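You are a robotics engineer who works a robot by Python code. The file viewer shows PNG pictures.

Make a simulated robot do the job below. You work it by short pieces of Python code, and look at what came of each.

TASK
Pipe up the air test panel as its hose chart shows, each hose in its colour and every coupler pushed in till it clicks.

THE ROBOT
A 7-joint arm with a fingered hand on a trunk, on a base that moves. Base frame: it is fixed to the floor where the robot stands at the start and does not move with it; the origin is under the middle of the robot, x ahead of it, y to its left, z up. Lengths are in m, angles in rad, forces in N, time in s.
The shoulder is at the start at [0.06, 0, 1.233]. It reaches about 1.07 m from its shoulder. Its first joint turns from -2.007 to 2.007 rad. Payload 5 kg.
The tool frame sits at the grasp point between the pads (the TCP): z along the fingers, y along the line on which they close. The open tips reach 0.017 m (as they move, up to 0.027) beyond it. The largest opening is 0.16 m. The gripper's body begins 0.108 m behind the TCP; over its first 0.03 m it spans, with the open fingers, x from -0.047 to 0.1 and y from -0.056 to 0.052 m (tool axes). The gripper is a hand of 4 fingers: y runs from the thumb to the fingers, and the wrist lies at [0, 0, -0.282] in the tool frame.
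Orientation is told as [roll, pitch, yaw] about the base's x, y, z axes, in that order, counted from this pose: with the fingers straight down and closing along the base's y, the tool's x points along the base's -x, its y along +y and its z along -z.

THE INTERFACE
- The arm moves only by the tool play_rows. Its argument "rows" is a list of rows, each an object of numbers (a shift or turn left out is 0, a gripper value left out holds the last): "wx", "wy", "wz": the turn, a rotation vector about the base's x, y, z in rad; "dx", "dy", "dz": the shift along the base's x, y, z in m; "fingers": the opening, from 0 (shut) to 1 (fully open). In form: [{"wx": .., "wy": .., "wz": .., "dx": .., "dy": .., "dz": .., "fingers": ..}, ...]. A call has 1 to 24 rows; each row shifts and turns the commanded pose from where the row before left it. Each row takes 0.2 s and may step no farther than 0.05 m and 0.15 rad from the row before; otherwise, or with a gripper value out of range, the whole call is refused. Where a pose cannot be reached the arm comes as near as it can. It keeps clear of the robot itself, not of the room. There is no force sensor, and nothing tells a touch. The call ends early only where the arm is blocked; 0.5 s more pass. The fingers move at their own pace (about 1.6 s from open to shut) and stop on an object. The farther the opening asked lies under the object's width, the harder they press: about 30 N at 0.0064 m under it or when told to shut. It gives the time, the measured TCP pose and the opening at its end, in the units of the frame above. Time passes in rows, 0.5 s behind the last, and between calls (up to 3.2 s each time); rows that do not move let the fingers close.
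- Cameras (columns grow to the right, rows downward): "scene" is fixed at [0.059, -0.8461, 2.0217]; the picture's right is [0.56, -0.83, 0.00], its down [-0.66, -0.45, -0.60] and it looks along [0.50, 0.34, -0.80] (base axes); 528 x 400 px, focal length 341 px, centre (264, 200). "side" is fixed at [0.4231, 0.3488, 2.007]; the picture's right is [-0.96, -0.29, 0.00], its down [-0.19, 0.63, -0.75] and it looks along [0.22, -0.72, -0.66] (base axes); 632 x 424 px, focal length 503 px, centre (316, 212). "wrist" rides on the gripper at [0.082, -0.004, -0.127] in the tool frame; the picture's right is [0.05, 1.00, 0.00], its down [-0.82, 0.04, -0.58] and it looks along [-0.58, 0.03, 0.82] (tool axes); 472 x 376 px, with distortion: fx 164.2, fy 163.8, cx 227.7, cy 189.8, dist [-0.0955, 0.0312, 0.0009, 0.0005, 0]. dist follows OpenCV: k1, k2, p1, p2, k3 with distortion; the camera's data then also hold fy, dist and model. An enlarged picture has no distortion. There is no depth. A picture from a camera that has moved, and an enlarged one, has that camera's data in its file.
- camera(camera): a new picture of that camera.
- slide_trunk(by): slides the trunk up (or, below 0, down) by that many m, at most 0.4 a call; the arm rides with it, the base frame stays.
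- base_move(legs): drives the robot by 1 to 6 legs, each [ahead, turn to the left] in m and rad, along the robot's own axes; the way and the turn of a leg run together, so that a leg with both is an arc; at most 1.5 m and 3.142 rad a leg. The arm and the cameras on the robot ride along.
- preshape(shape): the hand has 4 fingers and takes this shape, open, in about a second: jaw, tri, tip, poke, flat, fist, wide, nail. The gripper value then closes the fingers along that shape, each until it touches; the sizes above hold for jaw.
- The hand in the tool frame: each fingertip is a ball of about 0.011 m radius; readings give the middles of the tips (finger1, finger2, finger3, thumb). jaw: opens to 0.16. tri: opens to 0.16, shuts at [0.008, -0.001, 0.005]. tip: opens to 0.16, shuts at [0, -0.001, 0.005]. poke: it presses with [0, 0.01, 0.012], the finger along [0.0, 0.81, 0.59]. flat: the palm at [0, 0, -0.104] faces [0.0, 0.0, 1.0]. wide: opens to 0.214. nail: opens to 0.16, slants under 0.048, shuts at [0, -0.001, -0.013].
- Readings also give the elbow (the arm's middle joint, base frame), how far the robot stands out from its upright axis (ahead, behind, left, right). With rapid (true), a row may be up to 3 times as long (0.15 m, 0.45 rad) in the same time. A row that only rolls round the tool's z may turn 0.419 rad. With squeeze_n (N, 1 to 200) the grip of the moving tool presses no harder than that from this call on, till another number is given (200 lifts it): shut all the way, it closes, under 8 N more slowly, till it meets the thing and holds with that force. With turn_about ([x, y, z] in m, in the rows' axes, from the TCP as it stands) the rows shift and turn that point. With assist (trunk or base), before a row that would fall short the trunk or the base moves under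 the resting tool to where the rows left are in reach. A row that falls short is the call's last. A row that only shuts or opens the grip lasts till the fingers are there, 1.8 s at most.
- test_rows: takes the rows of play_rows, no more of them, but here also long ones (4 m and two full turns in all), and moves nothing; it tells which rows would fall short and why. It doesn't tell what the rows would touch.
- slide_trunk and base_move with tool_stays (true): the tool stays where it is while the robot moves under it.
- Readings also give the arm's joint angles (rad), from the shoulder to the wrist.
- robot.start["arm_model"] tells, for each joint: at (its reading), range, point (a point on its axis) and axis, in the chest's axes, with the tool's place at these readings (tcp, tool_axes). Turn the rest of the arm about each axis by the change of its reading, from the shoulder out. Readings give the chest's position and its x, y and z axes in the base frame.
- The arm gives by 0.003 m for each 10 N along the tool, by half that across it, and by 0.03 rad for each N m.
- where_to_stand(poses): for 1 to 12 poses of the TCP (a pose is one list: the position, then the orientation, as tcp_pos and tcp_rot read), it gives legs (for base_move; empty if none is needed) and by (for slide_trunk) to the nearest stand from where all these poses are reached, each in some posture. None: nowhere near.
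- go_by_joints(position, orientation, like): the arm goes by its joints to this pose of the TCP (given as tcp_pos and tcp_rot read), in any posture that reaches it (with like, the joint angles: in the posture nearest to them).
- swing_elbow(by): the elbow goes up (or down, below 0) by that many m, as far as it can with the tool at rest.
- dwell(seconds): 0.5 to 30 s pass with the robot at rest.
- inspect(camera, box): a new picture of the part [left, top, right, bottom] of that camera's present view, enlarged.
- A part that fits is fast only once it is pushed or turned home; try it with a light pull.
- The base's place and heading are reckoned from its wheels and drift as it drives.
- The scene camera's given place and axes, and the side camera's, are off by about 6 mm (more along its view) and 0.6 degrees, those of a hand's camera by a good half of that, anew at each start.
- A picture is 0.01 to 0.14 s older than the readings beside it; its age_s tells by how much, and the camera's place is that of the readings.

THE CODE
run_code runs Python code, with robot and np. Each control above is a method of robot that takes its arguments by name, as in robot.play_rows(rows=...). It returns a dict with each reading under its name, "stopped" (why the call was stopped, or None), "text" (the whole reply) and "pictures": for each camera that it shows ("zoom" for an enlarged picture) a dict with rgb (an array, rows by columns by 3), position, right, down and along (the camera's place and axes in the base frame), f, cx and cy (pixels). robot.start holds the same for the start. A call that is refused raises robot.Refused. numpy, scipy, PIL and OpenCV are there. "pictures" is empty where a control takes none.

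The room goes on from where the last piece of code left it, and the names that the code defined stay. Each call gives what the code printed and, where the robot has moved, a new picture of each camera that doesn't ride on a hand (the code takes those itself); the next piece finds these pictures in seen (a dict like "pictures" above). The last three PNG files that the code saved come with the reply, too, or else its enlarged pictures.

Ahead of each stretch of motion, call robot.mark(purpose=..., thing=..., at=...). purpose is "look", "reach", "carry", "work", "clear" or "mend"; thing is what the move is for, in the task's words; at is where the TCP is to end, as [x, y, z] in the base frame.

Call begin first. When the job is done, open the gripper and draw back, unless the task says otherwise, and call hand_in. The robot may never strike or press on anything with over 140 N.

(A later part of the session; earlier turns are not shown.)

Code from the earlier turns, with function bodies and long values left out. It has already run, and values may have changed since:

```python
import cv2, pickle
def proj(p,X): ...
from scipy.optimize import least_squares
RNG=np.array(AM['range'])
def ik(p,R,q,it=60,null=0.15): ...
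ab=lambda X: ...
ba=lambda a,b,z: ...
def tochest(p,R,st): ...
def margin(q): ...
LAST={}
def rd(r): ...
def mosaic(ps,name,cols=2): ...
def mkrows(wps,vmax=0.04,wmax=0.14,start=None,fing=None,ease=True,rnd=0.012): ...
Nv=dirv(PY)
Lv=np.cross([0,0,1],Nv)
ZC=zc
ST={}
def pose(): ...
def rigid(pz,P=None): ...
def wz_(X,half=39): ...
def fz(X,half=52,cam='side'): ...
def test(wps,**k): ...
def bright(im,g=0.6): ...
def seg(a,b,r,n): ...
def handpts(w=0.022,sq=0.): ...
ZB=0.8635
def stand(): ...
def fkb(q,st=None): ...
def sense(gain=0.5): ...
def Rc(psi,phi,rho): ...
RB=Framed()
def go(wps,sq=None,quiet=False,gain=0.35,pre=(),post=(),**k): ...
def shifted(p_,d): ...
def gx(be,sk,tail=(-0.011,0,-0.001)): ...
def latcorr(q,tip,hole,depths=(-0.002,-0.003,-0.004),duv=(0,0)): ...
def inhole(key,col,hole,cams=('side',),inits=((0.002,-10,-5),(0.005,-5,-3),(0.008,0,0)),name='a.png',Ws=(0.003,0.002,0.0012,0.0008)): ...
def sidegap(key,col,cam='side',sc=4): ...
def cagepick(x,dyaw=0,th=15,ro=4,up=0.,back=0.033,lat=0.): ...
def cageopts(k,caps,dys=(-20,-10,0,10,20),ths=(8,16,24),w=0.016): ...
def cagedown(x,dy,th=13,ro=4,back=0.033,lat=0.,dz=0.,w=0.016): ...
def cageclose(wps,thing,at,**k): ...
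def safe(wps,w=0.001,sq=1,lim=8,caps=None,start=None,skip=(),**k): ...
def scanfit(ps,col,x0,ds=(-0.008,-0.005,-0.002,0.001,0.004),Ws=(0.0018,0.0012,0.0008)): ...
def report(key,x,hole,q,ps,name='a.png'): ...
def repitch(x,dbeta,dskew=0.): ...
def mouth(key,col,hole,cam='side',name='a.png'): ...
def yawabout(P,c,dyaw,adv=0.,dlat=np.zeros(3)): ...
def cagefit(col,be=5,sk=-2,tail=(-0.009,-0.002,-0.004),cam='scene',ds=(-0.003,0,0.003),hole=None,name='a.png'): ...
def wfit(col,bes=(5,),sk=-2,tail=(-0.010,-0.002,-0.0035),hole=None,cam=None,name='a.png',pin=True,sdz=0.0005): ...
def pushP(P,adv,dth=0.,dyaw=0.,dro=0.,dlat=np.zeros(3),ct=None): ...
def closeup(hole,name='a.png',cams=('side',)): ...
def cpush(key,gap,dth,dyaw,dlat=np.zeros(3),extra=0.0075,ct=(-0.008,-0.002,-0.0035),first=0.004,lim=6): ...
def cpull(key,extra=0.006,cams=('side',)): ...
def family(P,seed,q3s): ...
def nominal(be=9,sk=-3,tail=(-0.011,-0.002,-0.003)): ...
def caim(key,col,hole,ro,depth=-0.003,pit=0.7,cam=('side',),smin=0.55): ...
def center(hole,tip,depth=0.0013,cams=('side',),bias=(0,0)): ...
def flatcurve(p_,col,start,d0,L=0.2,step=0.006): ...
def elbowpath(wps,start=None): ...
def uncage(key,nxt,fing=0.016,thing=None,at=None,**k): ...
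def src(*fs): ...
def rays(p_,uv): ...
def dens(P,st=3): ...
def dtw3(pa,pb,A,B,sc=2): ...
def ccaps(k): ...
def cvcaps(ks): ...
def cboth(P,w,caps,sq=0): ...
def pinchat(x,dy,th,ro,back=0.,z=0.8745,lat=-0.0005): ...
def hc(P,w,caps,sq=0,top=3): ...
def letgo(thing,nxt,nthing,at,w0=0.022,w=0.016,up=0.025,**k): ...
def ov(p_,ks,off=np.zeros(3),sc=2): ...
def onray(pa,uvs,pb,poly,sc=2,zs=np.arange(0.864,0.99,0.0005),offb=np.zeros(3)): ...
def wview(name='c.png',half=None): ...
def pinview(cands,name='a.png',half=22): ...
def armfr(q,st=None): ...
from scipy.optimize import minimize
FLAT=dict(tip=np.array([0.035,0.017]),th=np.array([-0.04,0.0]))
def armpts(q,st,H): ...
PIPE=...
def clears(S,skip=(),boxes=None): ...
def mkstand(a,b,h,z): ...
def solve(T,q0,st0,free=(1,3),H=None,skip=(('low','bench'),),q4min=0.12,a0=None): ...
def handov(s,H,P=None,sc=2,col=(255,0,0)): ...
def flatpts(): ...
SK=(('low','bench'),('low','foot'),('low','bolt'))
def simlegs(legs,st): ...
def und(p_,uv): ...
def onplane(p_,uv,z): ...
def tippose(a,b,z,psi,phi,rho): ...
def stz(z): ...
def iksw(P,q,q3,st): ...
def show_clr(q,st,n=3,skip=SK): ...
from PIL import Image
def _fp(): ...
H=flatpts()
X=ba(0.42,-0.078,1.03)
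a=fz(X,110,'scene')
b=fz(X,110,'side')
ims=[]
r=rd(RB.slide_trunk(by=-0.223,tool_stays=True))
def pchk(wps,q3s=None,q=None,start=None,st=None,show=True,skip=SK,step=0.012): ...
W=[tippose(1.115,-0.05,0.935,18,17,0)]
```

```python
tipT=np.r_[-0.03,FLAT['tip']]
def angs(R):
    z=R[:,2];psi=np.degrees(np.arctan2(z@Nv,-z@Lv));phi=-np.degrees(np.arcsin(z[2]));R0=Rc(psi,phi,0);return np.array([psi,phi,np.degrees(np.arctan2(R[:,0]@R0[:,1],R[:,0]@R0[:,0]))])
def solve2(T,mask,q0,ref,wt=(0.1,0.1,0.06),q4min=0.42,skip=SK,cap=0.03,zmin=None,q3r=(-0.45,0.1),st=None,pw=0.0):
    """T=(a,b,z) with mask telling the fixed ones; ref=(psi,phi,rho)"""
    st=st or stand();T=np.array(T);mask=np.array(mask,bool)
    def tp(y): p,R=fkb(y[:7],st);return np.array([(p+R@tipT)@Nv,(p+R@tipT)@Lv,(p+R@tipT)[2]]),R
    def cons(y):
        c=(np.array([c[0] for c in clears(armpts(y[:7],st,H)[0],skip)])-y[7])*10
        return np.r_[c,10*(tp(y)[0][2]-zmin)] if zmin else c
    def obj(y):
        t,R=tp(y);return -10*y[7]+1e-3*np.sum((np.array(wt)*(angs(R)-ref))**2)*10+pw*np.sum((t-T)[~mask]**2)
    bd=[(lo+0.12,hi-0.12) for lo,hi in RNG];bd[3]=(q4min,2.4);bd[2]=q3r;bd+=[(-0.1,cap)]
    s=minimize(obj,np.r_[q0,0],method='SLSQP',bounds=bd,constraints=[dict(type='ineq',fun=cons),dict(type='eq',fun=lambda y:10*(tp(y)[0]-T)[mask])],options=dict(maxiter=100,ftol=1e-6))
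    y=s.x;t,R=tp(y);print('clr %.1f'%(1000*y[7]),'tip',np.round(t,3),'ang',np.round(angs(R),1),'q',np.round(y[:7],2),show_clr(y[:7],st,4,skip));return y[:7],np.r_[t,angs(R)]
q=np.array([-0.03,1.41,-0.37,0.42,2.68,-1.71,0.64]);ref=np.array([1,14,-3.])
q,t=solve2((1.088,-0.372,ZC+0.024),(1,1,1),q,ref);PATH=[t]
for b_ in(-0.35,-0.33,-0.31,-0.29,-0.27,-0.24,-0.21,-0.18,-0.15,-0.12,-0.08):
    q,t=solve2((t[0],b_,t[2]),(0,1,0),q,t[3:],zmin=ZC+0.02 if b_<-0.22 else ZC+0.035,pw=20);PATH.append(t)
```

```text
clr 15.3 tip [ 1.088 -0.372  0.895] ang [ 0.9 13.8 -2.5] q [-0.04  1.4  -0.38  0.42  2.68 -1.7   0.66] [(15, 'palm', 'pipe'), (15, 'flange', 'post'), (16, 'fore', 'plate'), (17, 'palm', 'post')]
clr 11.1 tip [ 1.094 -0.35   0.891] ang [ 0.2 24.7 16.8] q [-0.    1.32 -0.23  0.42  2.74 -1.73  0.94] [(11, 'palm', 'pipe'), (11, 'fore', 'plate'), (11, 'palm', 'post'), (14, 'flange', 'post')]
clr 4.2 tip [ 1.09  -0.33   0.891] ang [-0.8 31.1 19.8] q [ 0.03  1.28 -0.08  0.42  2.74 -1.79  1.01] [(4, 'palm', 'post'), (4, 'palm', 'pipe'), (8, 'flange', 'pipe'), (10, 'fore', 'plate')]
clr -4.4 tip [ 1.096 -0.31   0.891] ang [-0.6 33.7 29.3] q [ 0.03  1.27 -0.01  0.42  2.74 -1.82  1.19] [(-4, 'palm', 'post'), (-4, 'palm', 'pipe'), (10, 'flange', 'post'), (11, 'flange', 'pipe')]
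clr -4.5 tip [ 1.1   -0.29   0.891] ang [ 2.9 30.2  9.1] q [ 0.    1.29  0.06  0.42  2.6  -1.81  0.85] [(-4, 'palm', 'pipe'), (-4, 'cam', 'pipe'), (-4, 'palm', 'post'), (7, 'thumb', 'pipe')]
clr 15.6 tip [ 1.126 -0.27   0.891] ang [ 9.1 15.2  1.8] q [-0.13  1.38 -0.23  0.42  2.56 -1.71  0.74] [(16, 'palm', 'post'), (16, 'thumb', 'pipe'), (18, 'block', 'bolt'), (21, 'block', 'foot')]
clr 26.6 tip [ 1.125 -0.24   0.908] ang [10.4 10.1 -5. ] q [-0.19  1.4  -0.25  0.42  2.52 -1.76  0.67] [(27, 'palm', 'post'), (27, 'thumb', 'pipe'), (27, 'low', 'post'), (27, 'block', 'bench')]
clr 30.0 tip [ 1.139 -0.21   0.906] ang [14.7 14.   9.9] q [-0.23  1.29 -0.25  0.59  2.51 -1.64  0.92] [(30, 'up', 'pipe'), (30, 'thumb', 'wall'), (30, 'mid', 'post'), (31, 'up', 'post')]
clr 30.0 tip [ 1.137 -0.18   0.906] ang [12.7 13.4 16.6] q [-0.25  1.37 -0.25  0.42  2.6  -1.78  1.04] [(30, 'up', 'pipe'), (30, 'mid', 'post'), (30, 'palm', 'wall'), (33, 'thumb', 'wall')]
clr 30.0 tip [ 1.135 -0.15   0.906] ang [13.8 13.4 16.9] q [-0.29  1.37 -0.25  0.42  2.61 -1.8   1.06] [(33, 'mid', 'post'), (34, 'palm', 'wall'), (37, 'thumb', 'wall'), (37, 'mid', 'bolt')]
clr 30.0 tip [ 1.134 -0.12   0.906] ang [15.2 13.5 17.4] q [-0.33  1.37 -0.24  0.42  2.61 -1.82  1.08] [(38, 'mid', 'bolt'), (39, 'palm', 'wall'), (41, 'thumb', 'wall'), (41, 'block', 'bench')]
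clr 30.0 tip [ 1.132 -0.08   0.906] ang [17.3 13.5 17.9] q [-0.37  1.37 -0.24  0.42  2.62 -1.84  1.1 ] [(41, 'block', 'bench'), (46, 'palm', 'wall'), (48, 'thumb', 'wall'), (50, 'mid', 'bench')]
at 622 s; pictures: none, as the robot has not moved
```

```python
print(np.round(H['cam'],3));print(np.round(H['palm'],3)[:60])
for b_ in(-0.35,-0.33,-0.31,-0.29):
    print(b_)
    for a0,ps,ph,ro in((1.10,4,12,0),(1.10,4,12,-25),(1.10,4,12,25)):
        q0,e=iksw(tippose(a0,b_,0.891,ps,ph,ro),np.array([-0.1,1.39,-0.3,0.45,2.6,-1.7,0.7]),-0.3,stand())
        solve2((a0,b_,0.891),(0,1,0),q0,np.array([ps,ph,ro]),zmin=ZC+0.018,pw=20)
```

```text
[[ 0.045 -0.004 -0.135  0.007]
 [ 0.057 -0.004 -0.135  0.007]
 [ 0.068 -0.004 -0.135  0.007]
 [ 0.08  -0.004 -0.135  0.007]
 [ 0.088 -0.004 -0.135  0.016]
 [ 0.088 -0.004 -0.145  0.014]]
[[-0.028 -0.034 -0.122  0.02 ]
 [-0.028 -0.034 -0.15   0.02 ]
 [-0.028  0.    -0.122  0.02 ]
 [-0.028  0.    -0.15   0.02 ]
 [-0.028  0.032 -0.122  0.02 ]
 [-0.028  0.032 -0.15   0.02 ]
 [ 0.    -0.034 -0.122  0.02 ]
 [ 0.    -0.034 -0.15   0.02 ]
 [ 0.     0.    -0.122  0.02 ]
 [ 0.     0.    -0.15   0.02 ]
 [ 0.     0.032 -0.122  0.02 ]
 [ 0.     0.032 -0.15   0.02 ]
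 [ 0.028 -0.034 -0.122  0.02 ]
 [ 0.028 -0.034 -0.15   0.02 ]
 [ 0.028  0.    -0.122  0.02 ]
 [ 0.028  0.    -0.15   0.02 ]
 [ 0.028  0.032 -0.122  0.02 ]
 [ 0.028  0.032 -0.15   0.02 ]
 [-0.044 -0.024 -0.112  0.007]
 [-0.044 -0.024 -0.135  0.007]]
-0.35
clr 9.7 tip [ 1.117 -0.35   0.889] ang [6.6 9.  8.5] q [-0.08  1.39 -0.34  0.5   2.5  -1.62  0.9 ] [(10, 'palm', 'post'), (10, 'palm', 'pipe'), (10, 'block', 'bench'), (13, 'cam', 'pipe')]
clr 8.9 tip [ 1.111 -0.35   0.89 ] ang [4.9 8.6 4.8] q [-0.09  1.44 -0.44  0.42  2.63 -1.66  0.81] [(9, 'palm', 'pipe'), (9, 'palm', 'post'), (9, 'cam', 'pipe'), (9, 'block', 'bench')]
clr 11.8 tip [ 1.121 -0.35   0.889] ang [ 6.9 16.5 25.2] q [-0.05  1.29 -0.25  0.6   2.51 -1.56  1.14] [(12, 'palm', 'post'), (12, 'flange', 'post'), (12, 'palm', 'pipe'), (21, 'palm', 'plate')]
-0.33
clr 5.9 tip [ 1.122 -0.33   0.889] ang [6.9 8.1 7.8] q [-0.09  1.44 -0.35  0.42  2.53 -1.67  0.88] [(6, 'palm', 'pipe'), (6, 'palm', 'post'), (6, 'block', 'foot'), (6, 'block', 'bolt')]
clr 0.9 tip [ 1.107 -0.33   0.903] ang [  8.3   8.4 -42.8] q [-0.07  1.42 -0.18  0.44  2.37 -1.68  0.03] [(1, 'cam', 'pipe'), (1, 'palm', 'post'), (1, 'palm', 'bolt'), (1, 'palm', 'pipe')]
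clr 6.0 tip [ 1.139 -0.33   0.889] ang [14.  18.3 25.4] q [-0.07  1.2  -0.23  0.76  2.4  -1.39  1.11] [(6, 'palm', 'post'), (6, 'palm', 'pipe'), (9, 'flange', 'post'), (18, 'thumb', 'pipe')]
-0.31
clr 8.3 tip [ 1.118 -0.31   0.91 ] ang [7.  5.5 0.7] q [-0.13  1.43 -0.35  0.42  2.52 -1.72  0.78] [(8, 'thumb', 'pipe'), (8, 'palm', 'post'), (8, 'cam', 'pipe'), (8, 'block', 'bolt')]
clr 8.0 tip [ 1.123 -0.31   0.911] ang [ 11.   10.1 -34.5] q [-0.11  1.41 -0.27  0.42  2.47 -1.63  0.1 ] [(8, 'palm', 'post'), (8, 'thumb', 'pipe'), (8, 'cam', 'wall'), (8, 'palm', 'pipe')]
clr 7.0 tip [ 1.122 -0.31   0.892] ang [7.3 9.1 6.3] q [-0.1   1.42 -0.25  0.42  2.47 -1.71  0.87] [(7, 'palm', 'post'), (7, 'thumb', 'pipe'), (7, 'block', 'bolt'), (7, 'cam', 'pipe')]
-0.29
clr 12.2 tip [ 1.12  -0.29   0.907] ang [ 8.1  9.4 -2.7] q [-0.14  1.41 -0.32  0.42  2.55 -1.71  0.69] [(12, 'thumb', 'pipe'), (12, 'palm', 'post'), (12, 'block', 'bolt'), (18, 'cam', 'pipe')]
clr -6.9 tip [ 1.097 -0.29   0.889] ang [  6.7   7.  -24.7] q [-0.17  1.42 -0.34  0.51  2.54 -1.73  0.41] [(-7, 'palm', 'bolt'), (-7, 'block', 'bolt'), (-7, 'block', 'foot'), (-7, 'block', 'bench')]
clr 12.2 tip [ 1.121 -0.29   0.908] ang [ 8.1  8.9 -1.4] q [-0.12  1.4  -0.21  0.42  2.45 -1.74  0.74] [(12, 'palm', 'post'), (12, 'thumb', 'pipe'), (12, 'block', 'bolt'), (19, 'cam', 'pipe')]
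at 622 s; pictures: none, as the robot has not moved
```

```python
WV=[rigid(RB.camera(camera='wrist')['pictures']['wrist'])]
W=[tippose(1.12,-0.075,0.92,18,15,4)]
pchk(W,show=False);test(W)
go(W,vmax=0.025)
print(stand(),show_clr(np.array(LAST['joint angles']),stand()))
w=wview('c.png');WV.append(rigid(w))
```

```text
min [ 1.12  -0.075  0.92 ] [(52, 'thumb', 'wall'), (53, 'block', 'bench')]
6 rows: every row is in reach
rows 8 t 624.3 at [ 1.1268 -0.0643  0.9539] dev mm [ 0.8  0.2 -0.2] [ 0.004 -0.    -0.006] w 0.0 q [-0.384, 1.307, -0.202, 0.496, 2.609, -1.833, 0.864]
(0.2227164855339982, -0.15051331863588874, np.float64(-0.27553662028536663), 1.0129) [(52, 'thumb', 'wall'), (53, 'block', 'bench'), (57, 'palm', 'wall')]
at 624 s; pictures: scene, side, c.png
```

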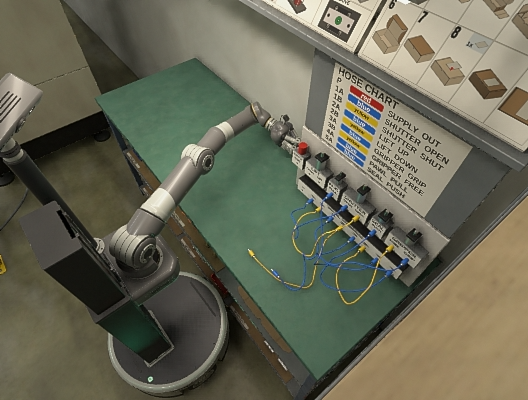

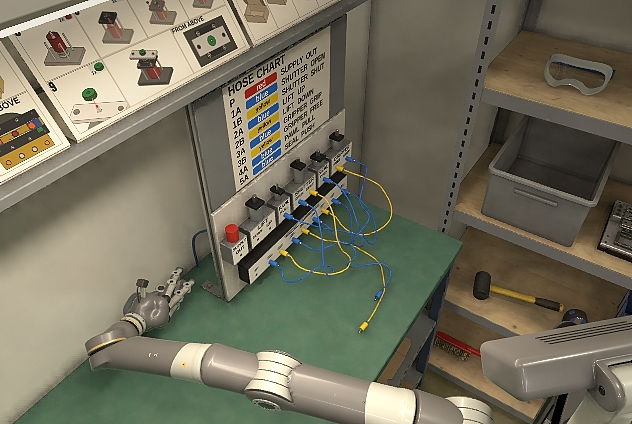

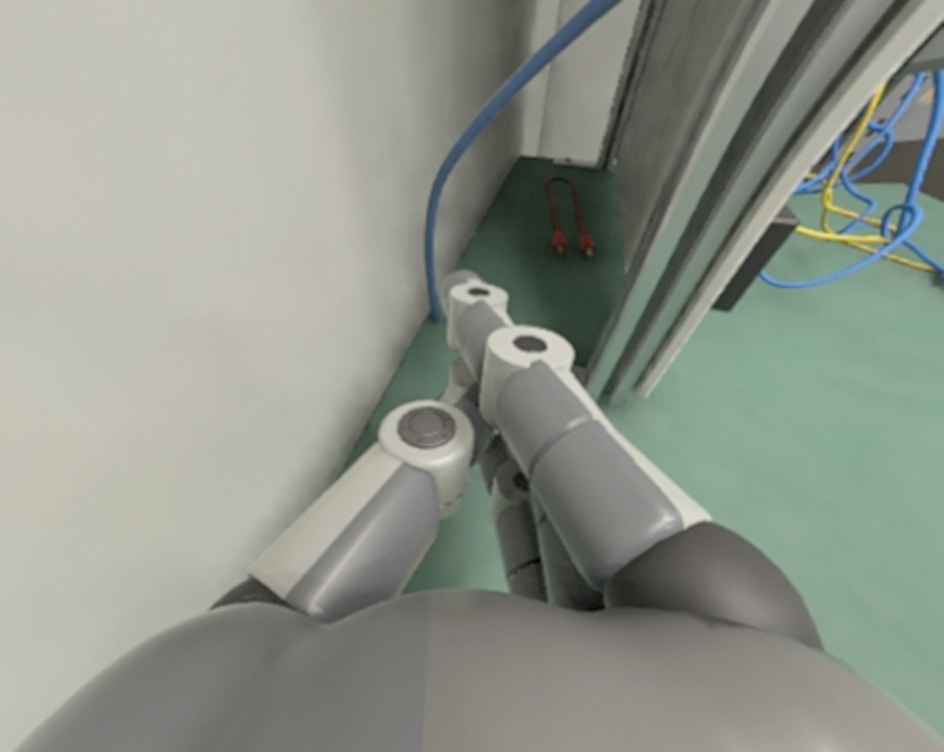

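```python
def ovl(s,sc=2,g=.7):
    im=cv2.resize(bright(s['rgb'],g),None,fx=sc,fy=sc,interpolation=cv2.INTER_CUBIC)
    def ln(X,c):
        X=np.array(X);X=np.concatenate([np.linspace(X[i],X[i+1],12) for i in range(len(X)-1)]);d=X-np.array(s['position']);z=d@np.array(s['along']);ok=(z>0.02)&(np.hypot(d@np.array(s['right']),d@np.array(s['down']))<1.9*z)
        if ok.sum()>1: cv2.polylines(im,[((proj(s,X[ok])+0.5)*sc*16).astype(np.int32)],False,c,1,cv2.LINE_AA,4)
    ln(PIPE,(255,255,0))
    for aa,bb in((1.049,-0.146),(1.049,-0.178),(1.019,-0.146),(1.0112,-0.1394)): ln([ba(aa,bb,ZB),ba(aa,bb,1.2)],(255,0,255))
    ln([ba(1.2,0.1,ZB),ba(1.2,-0.8,ZB)],(0,255,255));ln([ba(1.049,-0.146,.868),ba(1.127,-0.146,.868),ba(1.127,-0.179,.868),ba(1.049,-0.179,.868)],(255,128,0))
    return im
z1=wz_(ba(1.07,-0.42,ZC),39);z2=wz_(ba(1.18,-0.197,0.93),80)
Image.fromarray(ovl(WV[1])).save('a.png');Image.fromarray(ovl(z1,2,.55)).save('b.png');Image.fromarray(ovl(WV[0])).save('c.png')
print(z1['rgb'].shape,z1['f'])
```

```text
(376, 472, 3) 880.5
at 624 s; pictures: a.png, b.png, c.png
```

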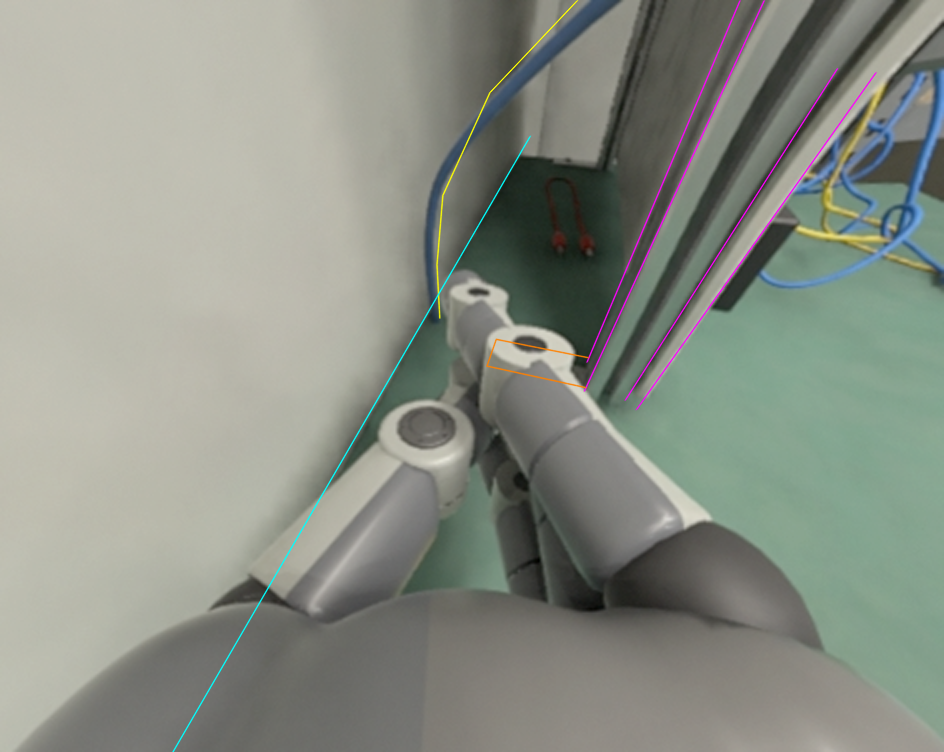

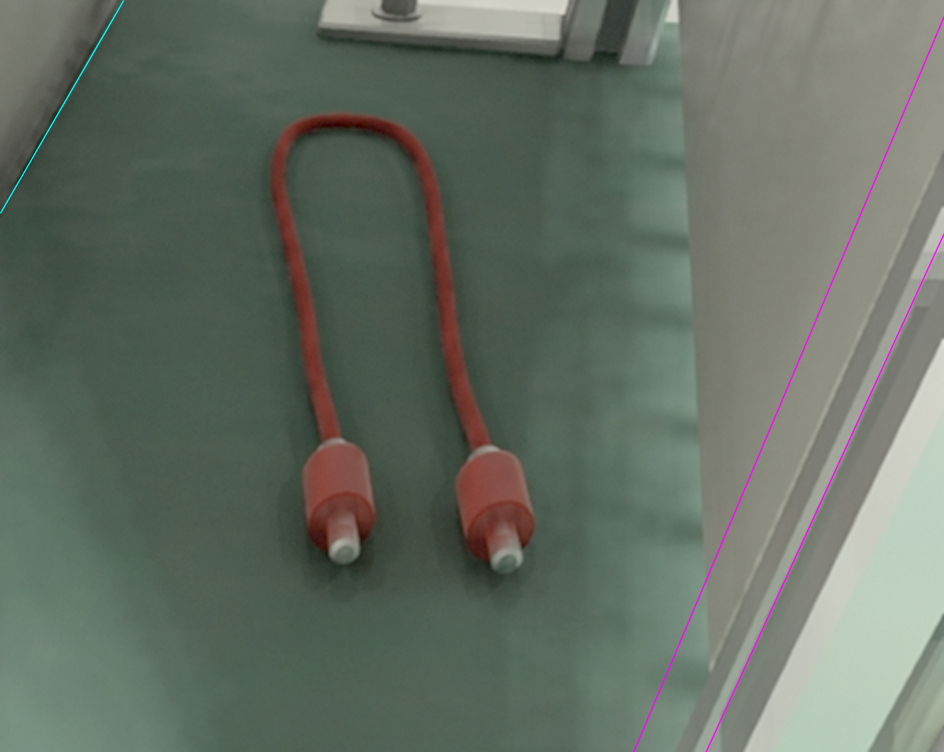

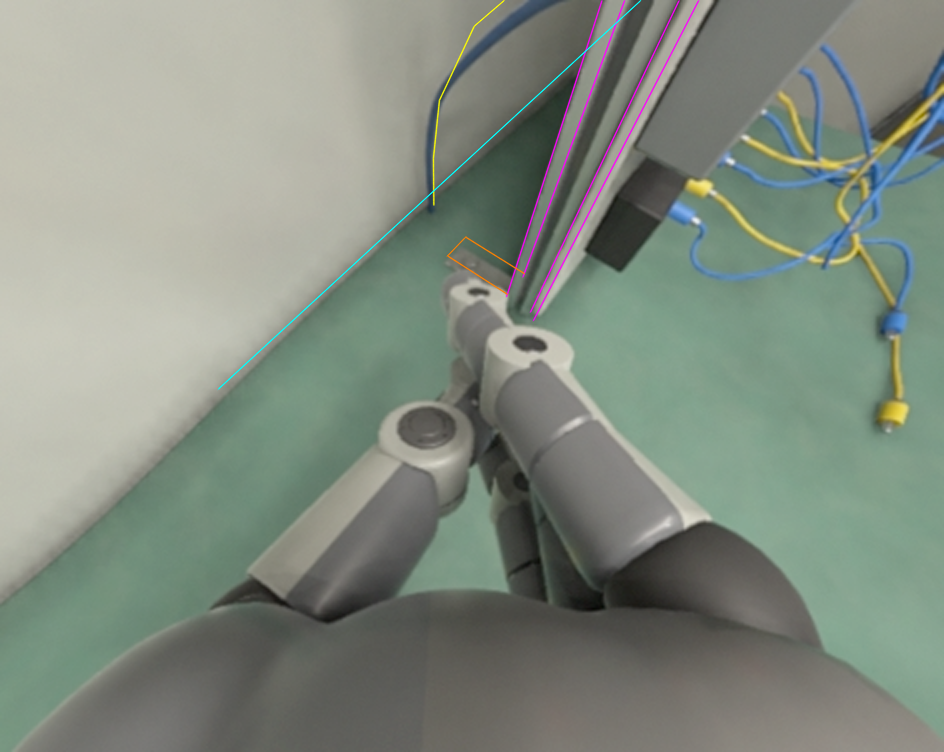

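```python
sd=fz(ba(1.12,-0.197,1.0),50,'side')
z3=wz_(ba(1.11,-0.197,1.05),70)
Image.fromarray(ovl(sd,2,.7)).save('a.png');Image.fromarray(ovl(z2)).save('b.png');Image.fromarray(ovl(z3)).save('c.png')
```

```text
at 624 s; pictures: a.png, b.png, c.png
```

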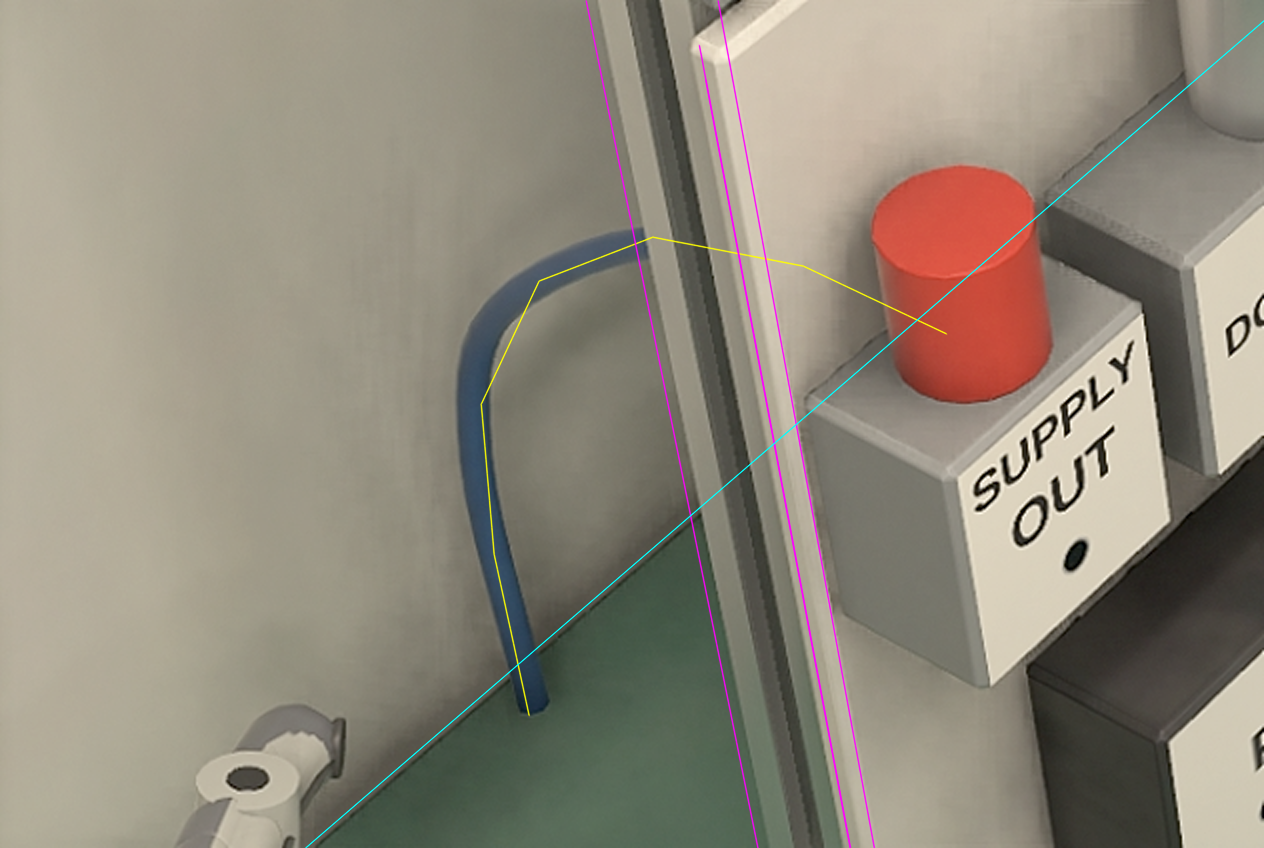

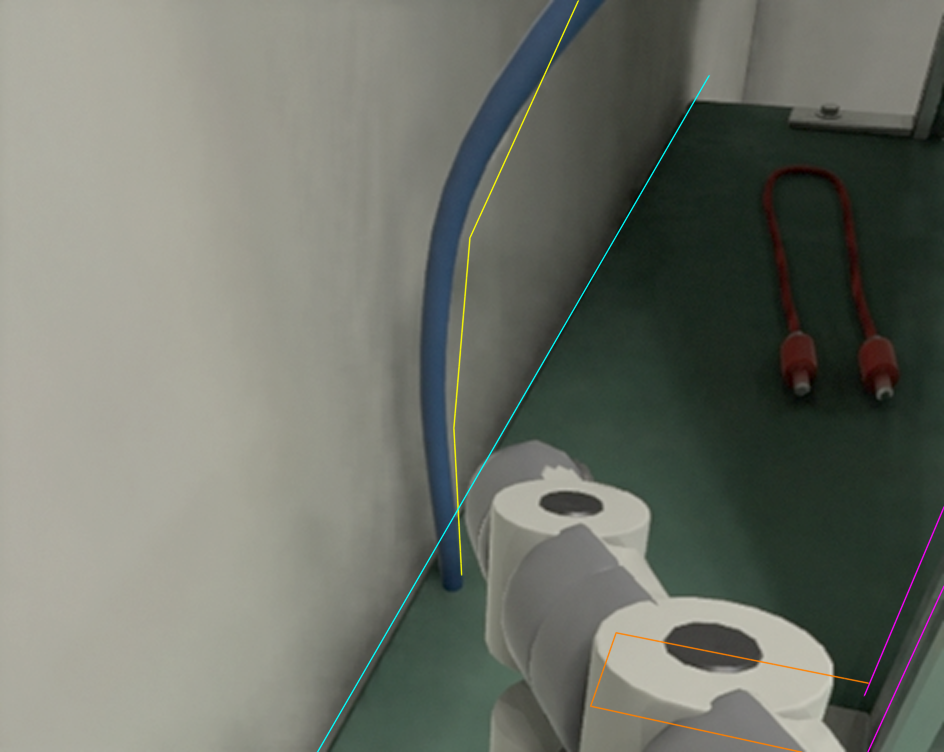

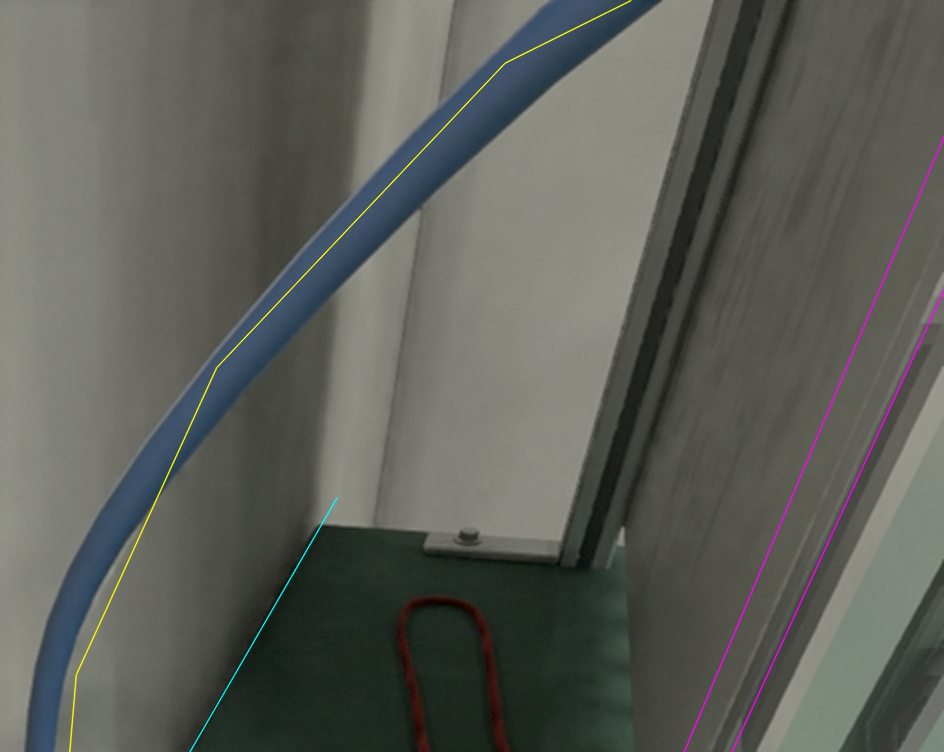

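```python
from scipy import ndimage as ndi
def pipepx(s,maxd=25):
    im=s['rgb'].astype(float);m=(im[...,2]-im[...,0]>18)&(im[...,2]-im[...,1]>7)
    dt=ndi.distance_transform_edt(m);rid=(dt>=ndi.maximum_filter(dt,3)-0.35)&(dt>=1.4);v,u=np.nonzero(rid);uv=np.c_[u,v].astype(float)
    h,w=m.shape;ok=(u>12)&(u<w-12)&(v>12)&(v<h-12);uv=uv[ok];r=dt[v,u][ok]
    d=und(s,uv);o=np.array(s['position']);X=np.concatenate([np.linspace(PIPE0[i],PIPE0[i+1],20) for i in range(len(PIPE0)-1)])-o
    dist=np.linalg.norm(np.cross(d[:,None],X[None]),axis=2).min(1);k=dist<0.014;return o,d[k],r[k],uv[k]
PIPE0=PIPE.copy()
obs=[pipepx(s) for s in(sd,z2,z3,WV[0],WV[1])];print([len(o[1]) for o in obs])
def bez(c,n=200):
    c=np.array(c).reshape(-1,3);t=np.linspace(0,1,n)[:,None];from scipy.special import comb;k=len(c)-1
    return sum(comb(k,i)*t**i*(1-t)**(k-i)*c[i] for i in range(k+1))
def ctrl(y): return np.array([ba(y[0],y[1],ZB),ba(y[2],y[1]+y[8]/3,y[3]),ba(y[4],y[1]+2*y[8]/3,y[5]),ba(y[6],y[1]+y[8],y[7])])
def res(y):
    X=bez(ctrl(y),400);o_=[]
    for (o,d,r,uv),wt in zip(obs,(0.7,1,1,0.6,0.6)):
        k=slice(None,None,max(1,len(d)//60));o_.append(wt*np.linalg.norm(np.cross(d[k][:,None],(X-o)[None]),axis=2).min(1))
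    return np.r_[np.concatenate(o_)*1000,(y[6]-1.02)*1000,(y[7]-1.082)*100,y[8]*200]
s_=least_squares(res,[1.187,-0.19,1.2,1.0,1.14,1.08,1.02,1.082,0],loss='soft_l1',x_scale=0.01);print(np.round(s_.x,4),np.sqrt(np.mean(res(s_.x)**2)))
C=bez(ctrl(s_.x),14);print(np.round([ab(c) for c in C],4))
o,d,r,uv=obs[2];X=bez(ctrl(s_.x),400);j=np.linalg.norm(np.cross(d[:,None],(X-o)[None]),axis=2).argmin(1);print('radius',np.median(r*((X[j]-o)@np.array(z3['along']))/z3['f']))
# couplers (picture b.png of before, 2x)
for nm,uv in(('R2 front',(341.5,520)),('R2 tip',(344,551)),('R2 rear',(335,464)),('R1 front',(499,527)),('R1 tip',(506,561)),('R1 rear',(488,472))):
    print(nm,np.round(ab(onplane(z1,[np.array(uv)/2-0.25],ZC)[0]),4))
print(np.round([ab(x) for x in onplane(z1,np.array([(318,385),(303,290),(280,190),(295,132),(345,120),(410,145),(437,230),(452,350)])/2,ZB+0.003)],3))
```

```text
[293, 311, 409, 66, 198]
[ 1.189  -0.2022  1.2116  1.0271  1.1364  1.0193  1.0197  1.1368 -0.0005] 0.7629639608938278
[[ 1.189  -0.2022  0.8635]
 [ 1.1925 -0.2023  0.8983]
 [ 1.1927 -0.2023  0.9279]
 [ 1.1897 -0.2023  0.953 ]
 [ 1.1837 -0.2024  0.9745]
 [ 1.1749 -0.2024  0.9931]
 [ 1.1633 -0.2025  1.0097]
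 [ 1.1492 -0.2025  1.025 ]
 [ 1.1327 -0.2026  1.04  ]
 [ 1.114  -0.2026  1.0553]
 [ 1.0932 -0.2026  1.0718]
 [ 1.0704 -0.2027  1.0904]
 [ 1.0459 -0.2027  1.1118]
 [ 1.0197 -0.2028  1.1368]]
radius 0.004245773261334843
R2 front [ 1.0875 -0.3536  0.8707]
R2 tip [ 1.0856 -0.3407  0.8707]
R2 rear [ 1.0915 -0.3785  0.8707]
R1 front [ 1.0548 -0.3597  0.8707]
R1 tip [ 1.0527 -0.3457  0.8707]
R1 rear [ 1.0584 -0.3838  0.8707]
[[ 1.099 -0.426  0.866]
 [ 1.109 -0.48   0.866]
 [ 1.124 -0.547  0.866]
 [ 1.125 -0.594  0.866]
 [ 1.111 -0.608  0.866]
 [ 1.091 -0.592  0.866]
 [ 1.078 -0.529  0.866]
 [ 1.069 -0.454  0.866]]
at 624 s; pictures: none, as the robot has not moved
```

```python
PIPE=bez(ctrl(s_.x),12);PIPER=0.0045
qd=np.array([-0.04,1.40,-0.36,0.42,2.68,-1.7,0.66])
for T in((1.080,-0.395,ZB+0.0125),(1.094,-0.393,ZB+0.017),(1.106,-0.393,ZB+0.0125),(1.086,-0.38,ZB+0.0125),(1.093,-0.365,ZB+0.0125)):
    for q4 in(0.42,0.25):
        solve2(T,(1,1,1),qd,np.array([1,13,0.]),wt=(0.02,0.02,0.02),q4min=q4)
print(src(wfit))
```

```text
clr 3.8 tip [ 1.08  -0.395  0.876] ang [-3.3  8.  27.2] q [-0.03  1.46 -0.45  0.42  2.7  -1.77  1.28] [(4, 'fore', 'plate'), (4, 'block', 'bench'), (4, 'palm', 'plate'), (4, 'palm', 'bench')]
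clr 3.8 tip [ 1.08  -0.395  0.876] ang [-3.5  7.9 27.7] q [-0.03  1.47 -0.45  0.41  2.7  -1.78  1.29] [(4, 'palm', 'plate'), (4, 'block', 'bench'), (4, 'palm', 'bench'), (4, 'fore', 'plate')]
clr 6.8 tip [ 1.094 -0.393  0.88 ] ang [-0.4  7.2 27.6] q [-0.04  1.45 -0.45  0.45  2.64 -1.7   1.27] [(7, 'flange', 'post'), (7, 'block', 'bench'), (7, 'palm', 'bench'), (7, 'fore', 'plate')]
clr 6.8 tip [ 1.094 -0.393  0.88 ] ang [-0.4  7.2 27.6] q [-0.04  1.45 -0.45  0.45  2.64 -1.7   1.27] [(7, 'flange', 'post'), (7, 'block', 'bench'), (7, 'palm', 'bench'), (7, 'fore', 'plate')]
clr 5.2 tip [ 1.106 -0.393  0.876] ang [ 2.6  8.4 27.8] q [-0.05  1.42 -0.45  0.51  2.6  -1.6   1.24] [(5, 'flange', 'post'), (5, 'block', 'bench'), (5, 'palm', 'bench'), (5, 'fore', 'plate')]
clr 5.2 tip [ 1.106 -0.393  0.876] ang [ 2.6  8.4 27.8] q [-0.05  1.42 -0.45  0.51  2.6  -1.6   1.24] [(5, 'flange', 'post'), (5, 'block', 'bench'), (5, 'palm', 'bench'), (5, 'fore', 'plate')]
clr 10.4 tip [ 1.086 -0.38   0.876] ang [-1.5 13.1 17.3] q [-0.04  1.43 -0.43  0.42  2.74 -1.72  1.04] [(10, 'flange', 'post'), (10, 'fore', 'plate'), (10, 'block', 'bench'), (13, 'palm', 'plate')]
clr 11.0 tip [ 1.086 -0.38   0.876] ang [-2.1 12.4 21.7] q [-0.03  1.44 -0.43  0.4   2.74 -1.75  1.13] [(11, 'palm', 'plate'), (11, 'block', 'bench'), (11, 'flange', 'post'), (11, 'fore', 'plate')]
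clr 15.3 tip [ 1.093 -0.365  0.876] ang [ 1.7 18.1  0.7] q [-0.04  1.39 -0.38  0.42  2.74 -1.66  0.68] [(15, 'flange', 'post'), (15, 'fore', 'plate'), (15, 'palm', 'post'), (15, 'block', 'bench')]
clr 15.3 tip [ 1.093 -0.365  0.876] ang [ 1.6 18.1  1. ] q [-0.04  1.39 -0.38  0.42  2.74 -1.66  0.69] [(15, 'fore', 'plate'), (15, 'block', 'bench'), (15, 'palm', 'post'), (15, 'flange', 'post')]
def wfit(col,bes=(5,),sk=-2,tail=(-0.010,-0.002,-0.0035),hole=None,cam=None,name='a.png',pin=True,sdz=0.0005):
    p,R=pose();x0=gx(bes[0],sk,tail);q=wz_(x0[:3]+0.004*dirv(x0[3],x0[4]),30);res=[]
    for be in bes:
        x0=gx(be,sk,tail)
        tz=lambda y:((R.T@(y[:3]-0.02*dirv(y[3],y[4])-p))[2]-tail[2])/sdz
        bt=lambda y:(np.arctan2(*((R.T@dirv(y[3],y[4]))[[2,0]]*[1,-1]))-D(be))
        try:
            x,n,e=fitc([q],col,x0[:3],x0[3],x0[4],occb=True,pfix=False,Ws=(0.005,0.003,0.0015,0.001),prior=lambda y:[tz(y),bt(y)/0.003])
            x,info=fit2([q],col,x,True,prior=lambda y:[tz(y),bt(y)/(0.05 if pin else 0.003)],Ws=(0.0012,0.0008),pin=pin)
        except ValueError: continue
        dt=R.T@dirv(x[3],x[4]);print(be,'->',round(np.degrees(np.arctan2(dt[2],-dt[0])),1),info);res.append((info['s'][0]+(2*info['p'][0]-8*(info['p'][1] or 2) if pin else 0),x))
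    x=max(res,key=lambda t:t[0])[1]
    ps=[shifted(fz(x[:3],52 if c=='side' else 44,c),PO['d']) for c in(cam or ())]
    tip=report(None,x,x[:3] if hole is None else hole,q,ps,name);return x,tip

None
at 624 s; pictures: none, as the robot has not moved
```

```python
import io,contextlib,time
def quiet(f,*a,**k):
    with contextlib.redirect_stdout(io.StringIO()): return f(*a,**k)
def best(T,starts=((4,14,0),(6,18,22),(8,16,-20)),**k):
    o=[]
    for ang in starts:
        q0,e=iksw(tippose(*T,*ang),np.array([-0.1,1.39,-0.3,0.45,2.6,-1.7,0.7]),-0.25,stand())
        q,t=quiet(solve2,T,(1,1,1),q0,np.array(ang,float),wt=(0.02,0.02,0.02),q4min=0.3,**k)
        if np.abs(t[:3]-T).max()<5e-4: o.append((sorted(clears(armpts(q,stand(),H)[0],SK))[0][0],t,q))
    return max(o,key=lambda x:x[0]) if o else (-1,np.zeros(6),None)
t0=time.time();MAP={}
for b_ in(-0.35,-0.33,-0.31,-0.29):
    for a_ in(1.095,1.11,1.125,1.14):
        c,t,q=best(np.array([a_,b_,ZB+0.013]));MAP[a_,b_]=(c,t,q);print(b_,a_,round(c*1000,1),np.round(t[3:]),show_clr(q,stand(),4) if q is not None else '')
print(time.time()-t0)
```

```text
-0.35 1.095 13.2 [-1. 23. 19.] [(13, 'palm', 'post'), (13, 'fore', 'plate'), (15, 'palm', 'pipe'), (17, 'flange', 'post')]
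-0.35 1.11 14.7 [ 3. 22. 25.] [(15, 'flange', 'post'), (15, 'palm', 'post'), (15, 'mid', 'bench'), (15, 'palm', 'pipe')]
-0.35 1.125 15.2 [ 7. 17. 26.] [(15, 'palm', 'post'), (15, 'palm', 'pipe'), (15, 'mid', 'bench'), (16, 'flange', 'post')]
-0.35 1.14 15.1 [11. 15. 26.] [(15, 'palm', 'pipe'), (15, 'flange', 'post'), (15, 'mid', 'bench'), (19, 'palm', 'post')]
-0.33 1.095 7.3 [-1. 32. 22.] [(7, 'fore', 'plate'), (7, 'palm', 'post'), (7, 'palm', 'pipe'), (13, 'fore', 'post')]
-0.33 1.11 7.9 [ 5. 31. 28.] [(8, 'flange', 'post'), (8, 'palm', 'post'), (8, 'palm', 'pipe'), (10, 'fore', 'plate')]
-0.33 1.125 8.9 [ 6. 17. 16.] [(9, 'cam', 'pipe'), (9, 'palm', 'post'), (9, 'palm', 'pipe'), (20, 'thumb', 'pipe')]
-0.33 1.14 10.2 [10. 13. 16.] [(10, 'palm', 'pipe'), (10, 'palm', 'post'), (10, 'block', 'bench'), (13, 'thumb', 'pipe')]
-0.31 1.095 1.0 [ 2. 17.  1.] [(1, 'palm', 'post'), (1, 'cam', 'pipe'), (1, 'block', 'bolt'), (9, 'block', 'foot')]
-0.31 1.11 4.1 [ 4. 16.  6.] [(4, 'palm', 'post'), (4, 'cam', 'pipe'), (4, 'block', 'bolt'), (8, 'block', 'foot')]
-0.31 1.125 8.0 [ 7. 14. 11.] [(8, 'palm', 'post'), (8, 'block', 'foot'), (8, 'cam', 'pipe'), (10, 'block', 'bench')]
-0.31 1.14 9.6 [10. 14. 16.] [(10, 'palm', 'post'), (10, 'palm', 'bolt'), (10, 'cam', 'pipe'), (10, 'thumb', 'pipe')]
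-0.29 1.095 1.4 [ 2. 20. -1.] [(1, 'palm', 'post'), (1, 'cam', 'pipe'), (6, 'block', 'bolt'), (11, 'low', 'post')]
-0.29 1.11 5.6 [ 5. 18.  4.] [(6, 'cam', 'pipe'), (6, 'palm', 'post'), (6, 'block', 'bolt'), (13, 'block', 'foot')]
-0.29 1.125 10.1 [ 7. 16.  8.] [(10, 'cam', 'pipe'), (10, 'palm', 'post'), (10, 'block', 'foot'), (12, 'block', 'bolt')]
-0.29 1.14 13.0 [10. 15. 14.] [(13, 'palm', 'post'), (13, 'palm', 'bolt'), (13, 'cam', 'pipe'), (13, 'thumb', 'pipe')]
50.850271224975586
at 624 s; pictures: none, as the robot has not moved
```

```python
def _fp():
    P={}
    for nm,xx,Js in(('low',-0.03,[(0.03,-0.105),(0.0247,-0.05),(0.0145,-0.012),(0.0116,0.0166)]),('mid',0.,[(0.03,-0.105),(0.044,-0.049),(0.042,-0.009),(0.04,0.02)]),('up',0.03,[(0.03,-0.105),(0.0177,-0.051),(0.0066,-0.013),(0.0037,0.0159)])):
        J=[np.r_[xx,j] for j in Js];P[nm]=np.array(seg(J[0],J[1],0.0125,5)+seg(J[1],J[2],0.0115,4)+seg(J[2],J[3],0.011,4))
        if nm=='low': P['lowk']=np.array([np.r_[J[i]+[-0.011,r_*np.cos(t),r_*np.sin(t)],-off] for i,r_,off in((1,0.0115,0.002),(2,0.0095,0.005)) for t in np.arange(8)*np.pi/4])
    J=[np.array(j) for j in([0,-0.04,-0.105],[0,-0.013,-0.051],[0,0.007,-0.02],[0,0.024,0.002])]
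    P['thumb']=np.array(seg(J[0],J[1],0.0145,5)+seg(J[1],J[2],0.013,4)+seg(J[2],J[3],0.012,4))
    H=handpts();P['palm']=H['palm'];P['cam']=H['cam'];P['flange']=np.array(seg([0,0,-0.175],[0,0,-0.215],0.033,3)+[np.r_[0,0,-0.245,0.037]]);return P
H=flatpts()
p,R=ST['meas']
a=fz(p-0.13*R[:,2],62,'side');b=fz(p-0.13*R[:,2],45,'scene')
Image.fromarray(handov(a,H)).save('a.png');Image.fromarray(handov(b,H)).save('b.png');Image.fromarray(cv2.resize(bright(a['rgb'],.8),None,fx=2,fy=2,interpolation=cv2.INTER_CUBIC)).save('c.png')
```

```text
Traceback (most recent call last):
  File "code389", line 12, in <module>
    Image.fromarray(handov(a,H)).save('a.png');Image.fromarray(handov(b,H)).save('b.png');Image.fromarray(cv2.resize(bright(a['rgb'],.8),None,fx=2,fy=2,interpolation=cv2.INTER_CUBIC)).save('c.png')
                    ~~~~~~^^^^^
  File "code363", line 10, in handov
    if z_>0.02: cv2.circle(im,(int(u[0]),int(u[1])),int(r_*s['f']*sc/z_),col,1)
                ~~~~~~~~~~^^^^^^^^^^^^^^^^^^^^^^^^^^^^^^^^^^^^^^^^^^^^^^^^^^^^^
cv2.error: OpenCV(4.12.0) /io/opencv/modules/imgproc/src/drawing.cpp:1912: error: (-215:Assertion failed) radius >= 0 && thickness <= MAX_THICKNESS && 0 <= shift && shift <= XY_SHIFT in function 'circle'
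at 624 s; pictures: 3113_zoom.png, 3115_zoom.png
```

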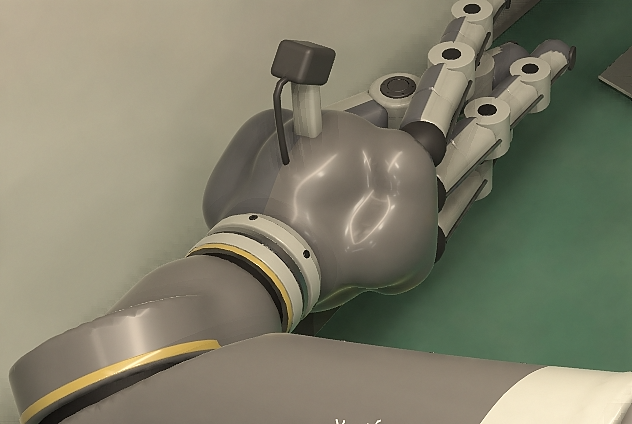

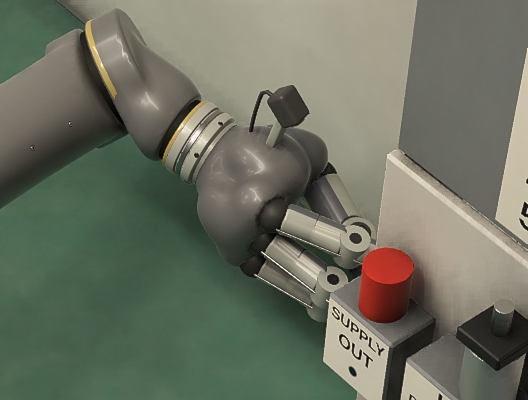

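```python
def armov(s,sc=2):
    S=armpts(np.array(LAST['joint angles']),stand(),H)[0];_,p_,R_,_=armpts(np.array(LAST['joint angles']),stand(),H);dp=ST['meas'][0]-p_
    im=cv2.resize(bright(s['rgb'],.8),None,fx=sc,fy=sc,interpolation=cv2.INTER_CUBIC);m=np.zeros(im.shape[:2],np.uint8)
    for k,X in S.items():
        if k=='lowk': continue
        Y=X[:,:3]+dp;uv=(proj(s,Y)+.5)*sc;dz=(Y-np.array(s['position']))@np.array(s['along'])
        for u,r_,z_ in zip(uv,X[:,3],dz):
            if z_>0.02: cv2.circle(m,(int(u[0]),int(u[1])),int(r_*s['f']*sc/z_),255,-1)
    cs,_=cv2.findContours(m,cv2.RETR_LIST,cv2.CHAIN_APPROX_NONE);cv2.drawContours(im,cs,-1,(255,0,0),1);print('dp',np.round(1000*ab(dp),1));return im
a=fz(p-0.16*R[:,2],85,'side');b=fz(p-0.16*R[:,2],55,'scene')
Image.fromarray(armov(a)).save('a.png');Image.fromarray(armov(b)).save('b.png')
```

```text
dp [ 1.6 -0.9  0.4]
dp [ 1.6 -0.9  0.4]
at 624 s; pictures: a.png, b.png
```

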